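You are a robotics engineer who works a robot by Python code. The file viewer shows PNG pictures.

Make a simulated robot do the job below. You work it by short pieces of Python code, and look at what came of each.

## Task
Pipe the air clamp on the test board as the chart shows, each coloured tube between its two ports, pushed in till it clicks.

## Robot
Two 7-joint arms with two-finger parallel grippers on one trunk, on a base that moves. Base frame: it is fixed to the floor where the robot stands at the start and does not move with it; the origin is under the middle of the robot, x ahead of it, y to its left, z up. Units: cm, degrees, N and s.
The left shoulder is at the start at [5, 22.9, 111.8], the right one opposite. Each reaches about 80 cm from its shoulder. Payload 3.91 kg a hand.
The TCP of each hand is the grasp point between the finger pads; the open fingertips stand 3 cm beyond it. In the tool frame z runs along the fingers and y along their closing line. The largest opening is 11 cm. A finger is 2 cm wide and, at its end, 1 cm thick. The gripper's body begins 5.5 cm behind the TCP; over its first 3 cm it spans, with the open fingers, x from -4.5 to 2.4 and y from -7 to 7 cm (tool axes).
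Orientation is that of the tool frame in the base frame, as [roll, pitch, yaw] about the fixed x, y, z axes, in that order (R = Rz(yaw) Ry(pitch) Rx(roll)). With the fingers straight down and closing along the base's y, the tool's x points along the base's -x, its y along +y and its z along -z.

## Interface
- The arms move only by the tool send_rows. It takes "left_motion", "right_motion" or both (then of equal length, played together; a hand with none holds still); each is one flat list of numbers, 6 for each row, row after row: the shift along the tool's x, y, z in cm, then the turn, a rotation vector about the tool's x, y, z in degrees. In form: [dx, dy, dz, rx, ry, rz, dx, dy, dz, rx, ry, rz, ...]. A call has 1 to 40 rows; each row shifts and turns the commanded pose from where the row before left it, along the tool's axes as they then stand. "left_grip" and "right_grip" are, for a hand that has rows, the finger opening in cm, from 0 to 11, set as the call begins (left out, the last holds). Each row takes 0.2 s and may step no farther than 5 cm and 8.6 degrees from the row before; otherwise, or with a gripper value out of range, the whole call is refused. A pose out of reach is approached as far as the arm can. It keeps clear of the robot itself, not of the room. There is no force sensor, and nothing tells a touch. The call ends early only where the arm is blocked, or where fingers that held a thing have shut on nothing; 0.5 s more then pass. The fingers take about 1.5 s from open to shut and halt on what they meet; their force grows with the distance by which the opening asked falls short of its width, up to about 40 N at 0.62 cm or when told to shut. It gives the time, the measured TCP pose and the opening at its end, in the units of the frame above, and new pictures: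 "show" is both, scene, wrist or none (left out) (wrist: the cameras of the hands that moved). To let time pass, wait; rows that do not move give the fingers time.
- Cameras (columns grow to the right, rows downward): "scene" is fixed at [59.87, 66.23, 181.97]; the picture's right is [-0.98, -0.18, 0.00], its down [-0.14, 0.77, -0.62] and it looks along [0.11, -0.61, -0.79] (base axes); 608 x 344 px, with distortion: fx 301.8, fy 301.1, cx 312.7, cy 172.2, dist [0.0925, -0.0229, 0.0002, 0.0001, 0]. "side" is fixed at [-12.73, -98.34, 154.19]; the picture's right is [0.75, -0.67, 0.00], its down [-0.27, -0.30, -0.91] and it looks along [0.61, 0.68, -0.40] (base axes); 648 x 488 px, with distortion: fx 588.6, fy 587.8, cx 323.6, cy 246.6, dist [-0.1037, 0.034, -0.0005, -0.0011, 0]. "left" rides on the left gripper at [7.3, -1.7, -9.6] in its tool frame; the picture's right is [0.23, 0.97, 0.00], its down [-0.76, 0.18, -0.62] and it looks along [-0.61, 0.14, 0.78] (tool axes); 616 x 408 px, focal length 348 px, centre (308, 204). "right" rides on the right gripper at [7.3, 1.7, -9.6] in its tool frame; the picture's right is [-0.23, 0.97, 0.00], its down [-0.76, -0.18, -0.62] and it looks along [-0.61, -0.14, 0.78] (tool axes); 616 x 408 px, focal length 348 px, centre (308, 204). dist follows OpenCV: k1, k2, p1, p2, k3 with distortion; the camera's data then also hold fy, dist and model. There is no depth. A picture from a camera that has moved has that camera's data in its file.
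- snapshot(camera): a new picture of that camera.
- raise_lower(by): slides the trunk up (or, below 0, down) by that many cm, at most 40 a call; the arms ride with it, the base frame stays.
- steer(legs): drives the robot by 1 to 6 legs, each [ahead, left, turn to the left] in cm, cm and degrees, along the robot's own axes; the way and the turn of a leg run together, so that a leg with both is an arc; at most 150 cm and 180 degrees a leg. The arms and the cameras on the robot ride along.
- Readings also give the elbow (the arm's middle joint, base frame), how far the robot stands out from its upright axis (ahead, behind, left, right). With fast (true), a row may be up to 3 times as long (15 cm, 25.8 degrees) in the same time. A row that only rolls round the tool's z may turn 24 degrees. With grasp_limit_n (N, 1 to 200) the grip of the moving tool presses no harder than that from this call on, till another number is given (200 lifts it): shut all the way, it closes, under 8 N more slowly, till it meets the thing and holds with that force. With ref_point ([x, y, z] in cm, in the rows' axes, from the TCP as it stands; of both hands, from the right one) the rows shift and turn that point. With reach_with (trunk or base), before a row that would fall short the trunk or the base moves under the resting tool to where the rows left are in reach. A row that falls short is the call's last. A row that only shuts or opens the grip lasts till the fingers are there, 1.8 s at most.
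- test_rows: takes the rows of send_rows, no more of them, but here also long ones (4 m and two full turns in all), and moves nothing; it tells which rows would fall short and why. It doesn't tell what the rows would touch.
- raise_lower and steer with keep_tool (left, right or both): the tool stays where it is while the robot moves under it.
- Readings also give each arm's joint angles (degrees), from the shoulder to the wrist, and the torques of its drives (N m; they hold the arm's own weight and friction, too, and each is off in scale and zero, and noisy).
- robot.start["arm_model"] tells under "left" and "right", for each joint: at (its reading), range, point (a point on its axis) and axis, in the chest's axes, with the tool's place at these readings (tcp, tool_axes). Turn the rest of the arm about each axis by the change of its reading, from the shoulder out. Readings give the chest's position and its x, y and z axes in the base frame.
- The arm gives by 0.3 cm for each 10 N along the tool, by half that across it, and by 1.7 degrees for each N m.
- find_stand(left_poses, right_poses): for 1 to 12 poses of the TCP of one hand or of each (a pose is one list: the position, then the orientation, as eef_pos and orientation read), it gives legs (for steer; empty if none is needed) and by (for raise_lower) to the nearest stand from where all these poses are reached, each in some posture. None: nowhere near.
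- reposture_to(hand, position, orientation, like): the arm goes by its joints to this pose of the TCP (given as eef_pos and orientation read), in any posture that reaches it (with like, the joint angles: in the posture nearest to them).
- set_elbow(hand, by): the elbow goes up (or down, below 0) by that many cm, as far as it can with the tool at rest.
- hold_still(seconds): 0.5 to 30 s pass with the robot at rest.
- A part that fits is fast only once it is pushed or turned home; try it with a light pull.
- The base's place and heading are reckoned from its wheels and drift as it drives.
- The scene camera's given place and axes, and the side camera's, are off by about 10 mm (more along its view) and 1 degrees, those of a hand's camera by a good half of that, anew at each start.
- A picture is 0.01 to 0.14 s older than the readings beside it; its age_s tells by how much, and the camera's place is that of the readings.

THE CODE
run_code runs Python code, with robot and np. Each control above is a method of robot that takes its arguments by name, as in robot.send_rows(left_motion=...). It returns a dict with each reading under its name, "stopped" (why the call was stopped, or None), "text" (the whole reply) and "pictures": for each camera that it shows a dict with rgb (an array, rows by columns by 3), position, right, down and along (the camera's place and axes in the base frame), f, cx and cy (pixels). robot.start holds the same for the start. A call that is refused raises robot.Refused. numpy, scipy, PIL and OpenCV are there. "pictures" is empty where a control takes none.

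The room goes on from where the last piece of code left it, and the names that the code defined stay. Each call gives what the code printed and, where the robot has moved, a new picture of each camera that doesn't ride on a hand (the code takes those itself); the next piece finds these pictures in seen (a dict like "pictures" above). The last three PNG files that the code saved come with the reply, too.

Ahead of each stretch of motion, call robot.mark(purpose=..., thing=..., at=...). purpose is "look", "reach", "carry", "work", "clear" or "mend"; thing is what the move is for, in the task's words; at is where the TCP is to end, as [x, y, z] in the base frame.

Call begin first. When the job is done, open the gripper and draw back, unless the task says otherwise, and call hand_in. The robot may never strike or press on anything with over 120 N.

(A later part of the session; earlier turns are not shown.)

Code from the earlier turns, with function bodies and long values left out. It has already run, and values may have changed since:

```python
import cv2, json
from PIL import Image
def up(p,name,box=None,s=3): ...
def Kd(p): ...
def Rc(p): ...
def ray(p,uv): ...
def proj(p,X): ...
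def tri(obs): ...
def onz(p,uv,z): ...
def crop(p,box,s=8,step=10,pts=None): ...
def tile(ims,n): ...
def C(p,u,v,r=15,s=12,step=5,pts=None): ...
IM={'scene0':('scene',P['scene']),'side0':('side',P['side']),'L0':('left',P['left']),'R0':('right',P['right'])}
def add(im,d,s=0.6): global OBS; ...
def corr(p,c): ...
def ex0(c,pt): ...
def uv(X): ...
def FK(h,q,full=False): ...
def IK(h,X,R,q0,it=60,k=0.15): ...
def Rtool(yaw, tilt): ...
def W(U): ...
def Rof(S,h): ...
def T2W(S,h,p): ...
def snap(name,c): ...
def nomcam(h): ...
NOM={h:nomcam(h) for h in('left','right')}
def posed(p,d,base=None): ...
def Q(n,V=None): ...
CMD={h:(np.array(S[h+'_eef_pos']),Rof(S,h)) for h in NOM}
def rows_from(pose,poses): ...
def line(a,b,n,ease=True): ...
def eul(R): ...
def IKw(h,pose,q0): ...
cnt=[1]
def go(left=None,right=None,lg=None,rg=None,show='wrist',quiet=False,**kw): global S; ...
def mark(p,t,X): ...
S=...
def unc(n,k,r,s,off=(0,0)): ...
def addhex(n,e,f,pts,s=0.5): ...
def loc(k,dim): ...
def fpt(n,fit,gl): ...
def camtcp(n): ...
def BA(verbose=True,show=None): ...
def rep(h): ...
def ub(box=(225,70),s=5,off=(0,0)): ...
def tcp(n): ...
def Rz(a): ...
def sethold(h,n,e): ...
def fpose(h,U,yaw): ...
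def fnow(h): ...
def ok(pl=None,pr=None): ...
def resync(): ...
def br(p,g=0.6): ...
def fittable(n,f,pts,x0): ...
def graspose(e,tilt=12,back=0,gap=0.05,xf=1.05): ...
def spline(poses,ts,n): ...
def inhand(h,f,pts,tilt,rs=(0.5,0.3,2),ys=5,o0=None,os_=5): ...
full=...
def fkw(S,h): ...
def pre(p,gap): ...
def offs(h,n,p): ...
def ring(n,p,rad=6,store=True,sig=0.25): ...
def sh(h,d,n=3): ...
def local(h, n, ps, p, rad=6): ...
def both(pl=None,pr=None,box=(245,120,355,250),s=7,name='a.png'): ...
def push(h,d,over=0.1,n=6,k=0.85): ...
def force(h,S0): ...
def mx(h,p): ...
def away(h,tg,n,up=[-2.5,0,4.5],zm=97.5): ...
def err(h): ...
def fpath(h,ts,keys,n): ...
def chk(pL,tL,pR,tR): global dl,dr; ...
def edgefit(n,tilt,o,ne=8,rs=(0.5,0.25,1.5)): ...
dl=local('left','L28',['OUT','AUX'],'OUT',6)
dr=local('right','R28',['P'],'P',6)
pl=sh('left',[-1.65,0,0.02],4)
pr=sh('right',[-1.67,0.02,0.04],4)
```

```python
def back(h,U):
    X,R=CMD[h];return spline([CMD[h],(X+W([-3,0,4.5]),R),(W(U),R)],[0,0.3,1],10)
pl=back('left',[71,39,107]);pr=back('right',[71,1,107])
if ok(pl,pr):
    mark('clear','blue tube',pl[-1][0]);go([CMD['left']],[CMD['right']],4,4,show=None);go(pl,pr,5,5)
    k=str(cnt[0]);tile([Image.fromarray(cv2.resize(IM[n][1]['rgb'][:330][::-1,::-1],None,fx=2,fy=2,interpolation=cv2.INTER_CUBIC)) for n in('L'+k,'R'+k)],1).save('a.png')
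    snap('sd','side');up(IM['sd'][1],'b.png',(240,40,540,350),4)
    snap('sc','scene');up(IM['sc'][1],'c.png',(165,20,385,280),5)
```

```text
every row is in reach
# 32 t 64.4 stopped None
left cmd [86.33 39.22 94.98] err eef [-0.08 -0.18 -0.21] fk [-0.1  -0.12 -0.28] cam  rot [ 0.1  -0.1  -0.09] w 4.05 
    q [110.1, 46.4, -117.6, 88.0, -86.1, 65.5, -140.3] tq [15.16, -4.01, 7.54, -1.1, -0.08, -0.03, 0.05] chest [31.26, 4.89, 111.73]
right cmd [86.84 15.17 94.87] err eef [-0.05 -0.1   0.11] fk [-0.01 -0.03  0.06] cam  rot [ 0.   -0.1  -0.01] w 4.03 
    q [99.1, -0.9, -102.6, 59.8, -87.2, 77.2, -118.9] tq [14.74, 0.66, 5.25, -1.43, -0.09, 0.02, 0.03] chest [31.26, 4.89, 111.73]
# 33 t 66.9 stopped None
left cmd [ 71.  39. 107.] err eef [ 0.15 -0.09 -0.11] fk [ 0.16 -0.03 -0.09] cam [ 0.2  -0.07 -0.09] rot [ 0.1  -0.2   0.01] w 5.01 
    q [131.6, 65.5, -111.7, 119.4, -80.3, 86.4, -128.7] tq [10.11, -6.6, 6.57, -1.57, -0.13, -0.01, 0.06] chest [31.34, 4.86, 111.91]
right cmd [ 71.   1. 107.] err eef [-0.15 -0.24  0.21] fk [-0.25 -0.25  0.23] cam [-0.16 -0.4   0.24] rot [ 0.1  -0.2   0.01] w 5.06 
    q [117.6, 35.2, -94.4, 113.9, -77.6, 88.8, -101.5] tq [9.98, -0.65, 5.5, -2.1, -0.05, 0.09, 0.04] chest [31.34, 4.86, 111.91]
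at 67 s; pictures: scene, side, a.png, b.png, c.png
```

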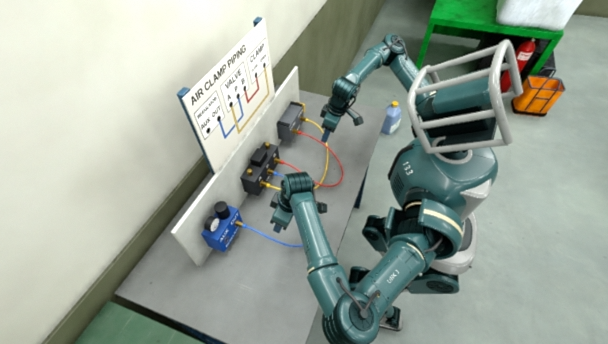

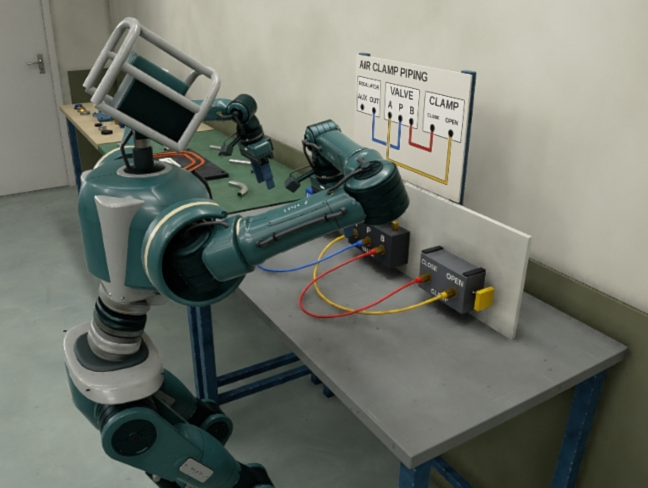

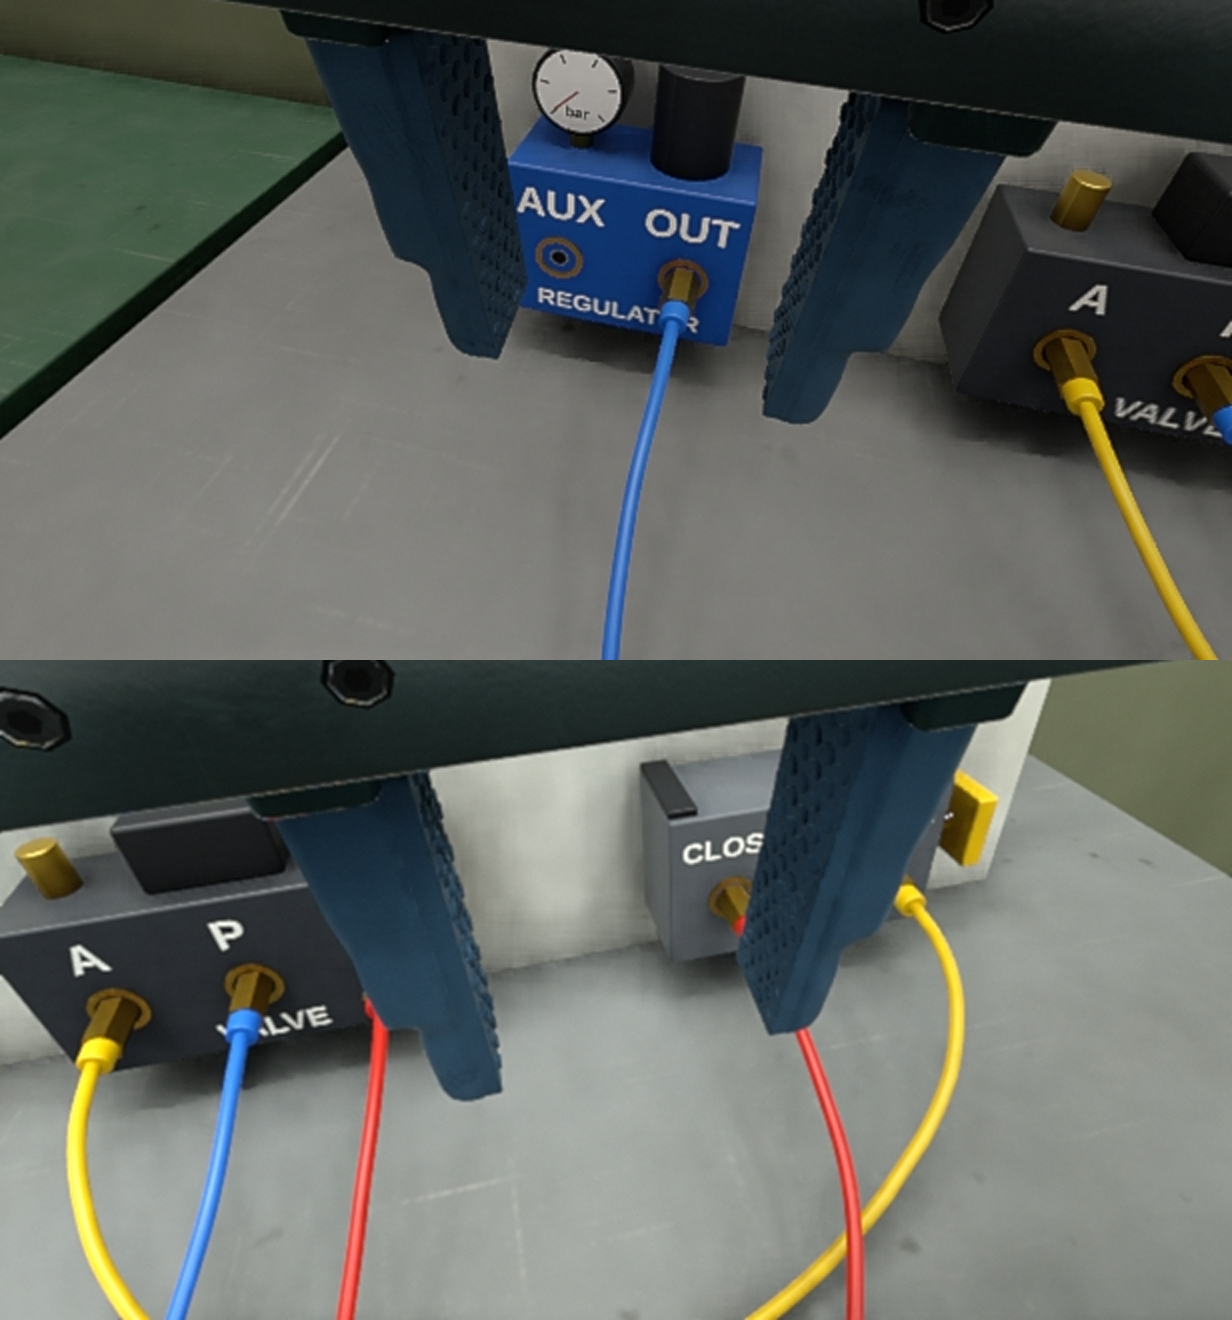

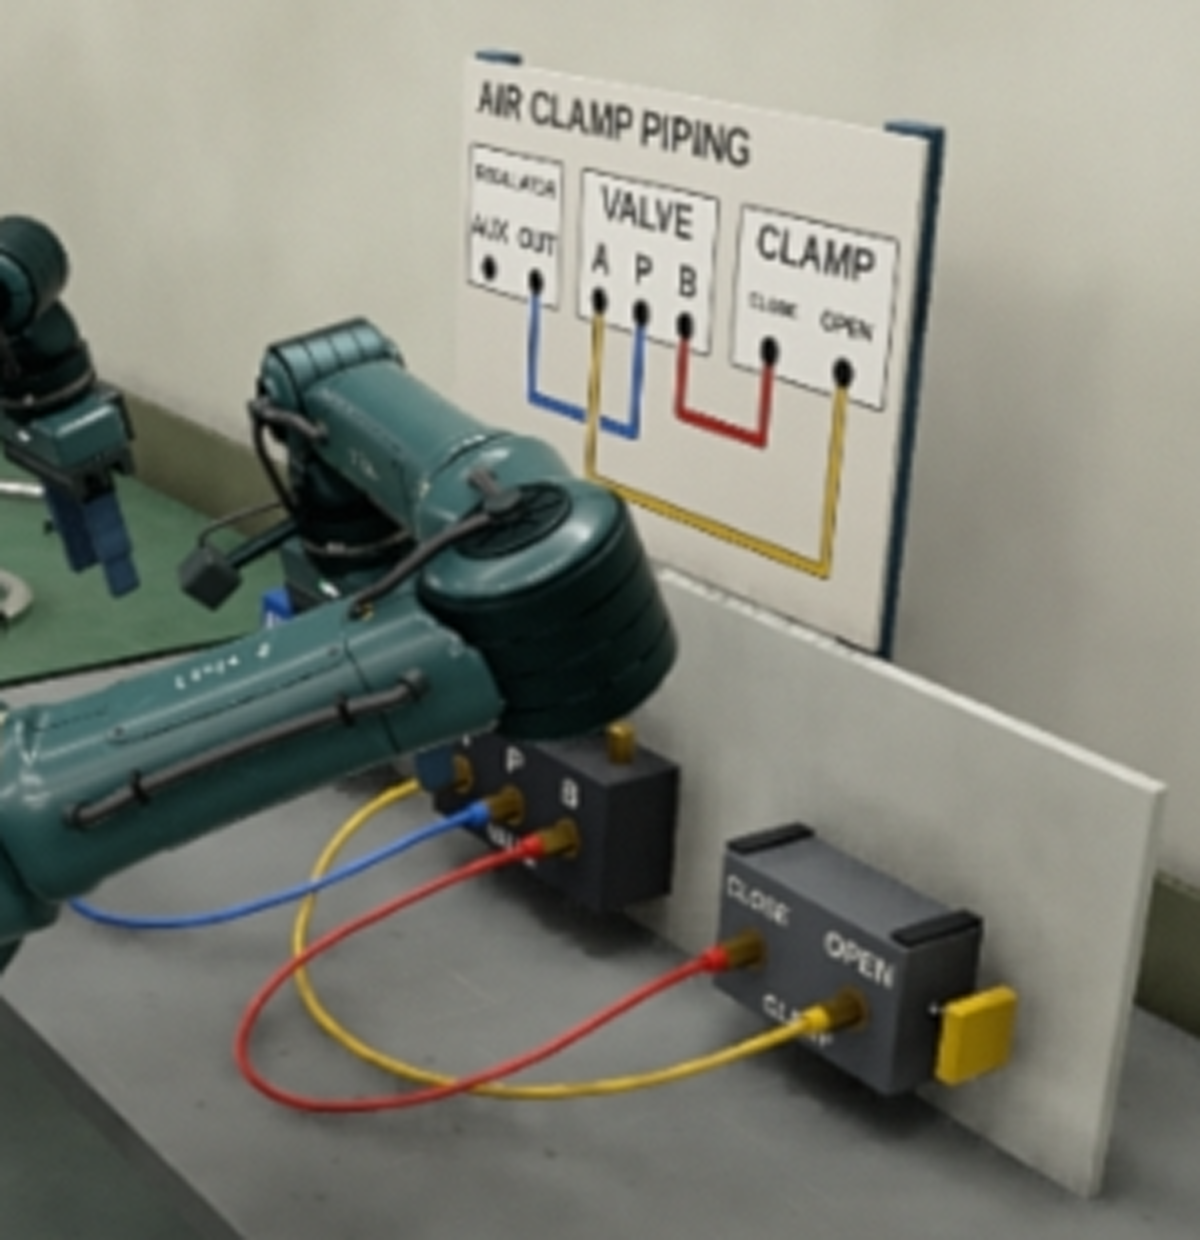

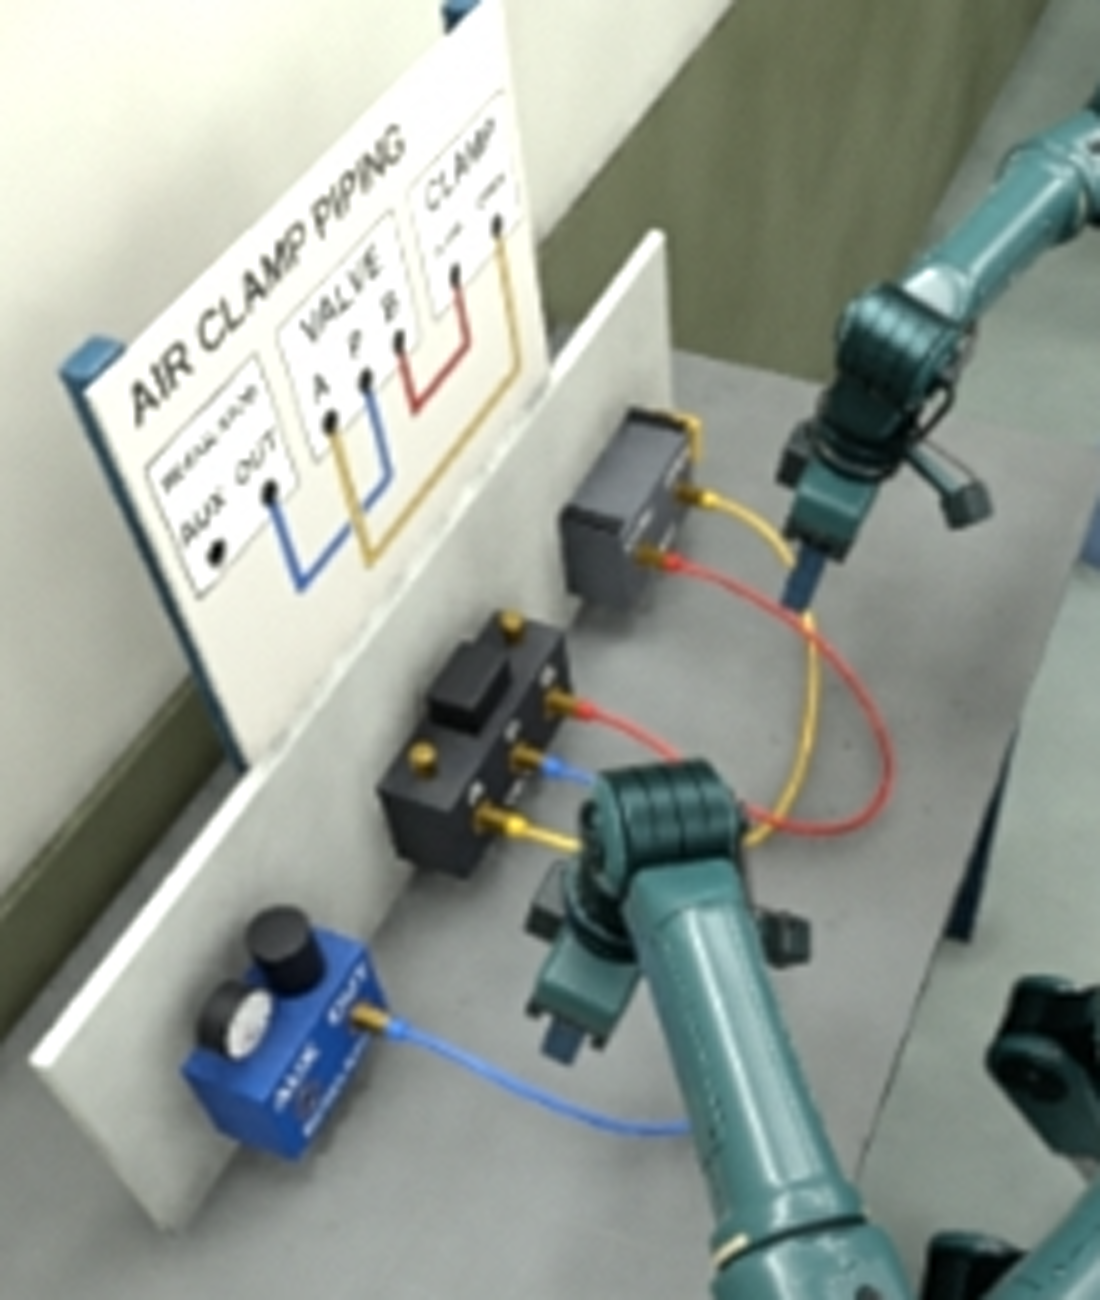

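Request:
hand_in()

```text
Handed in.
```

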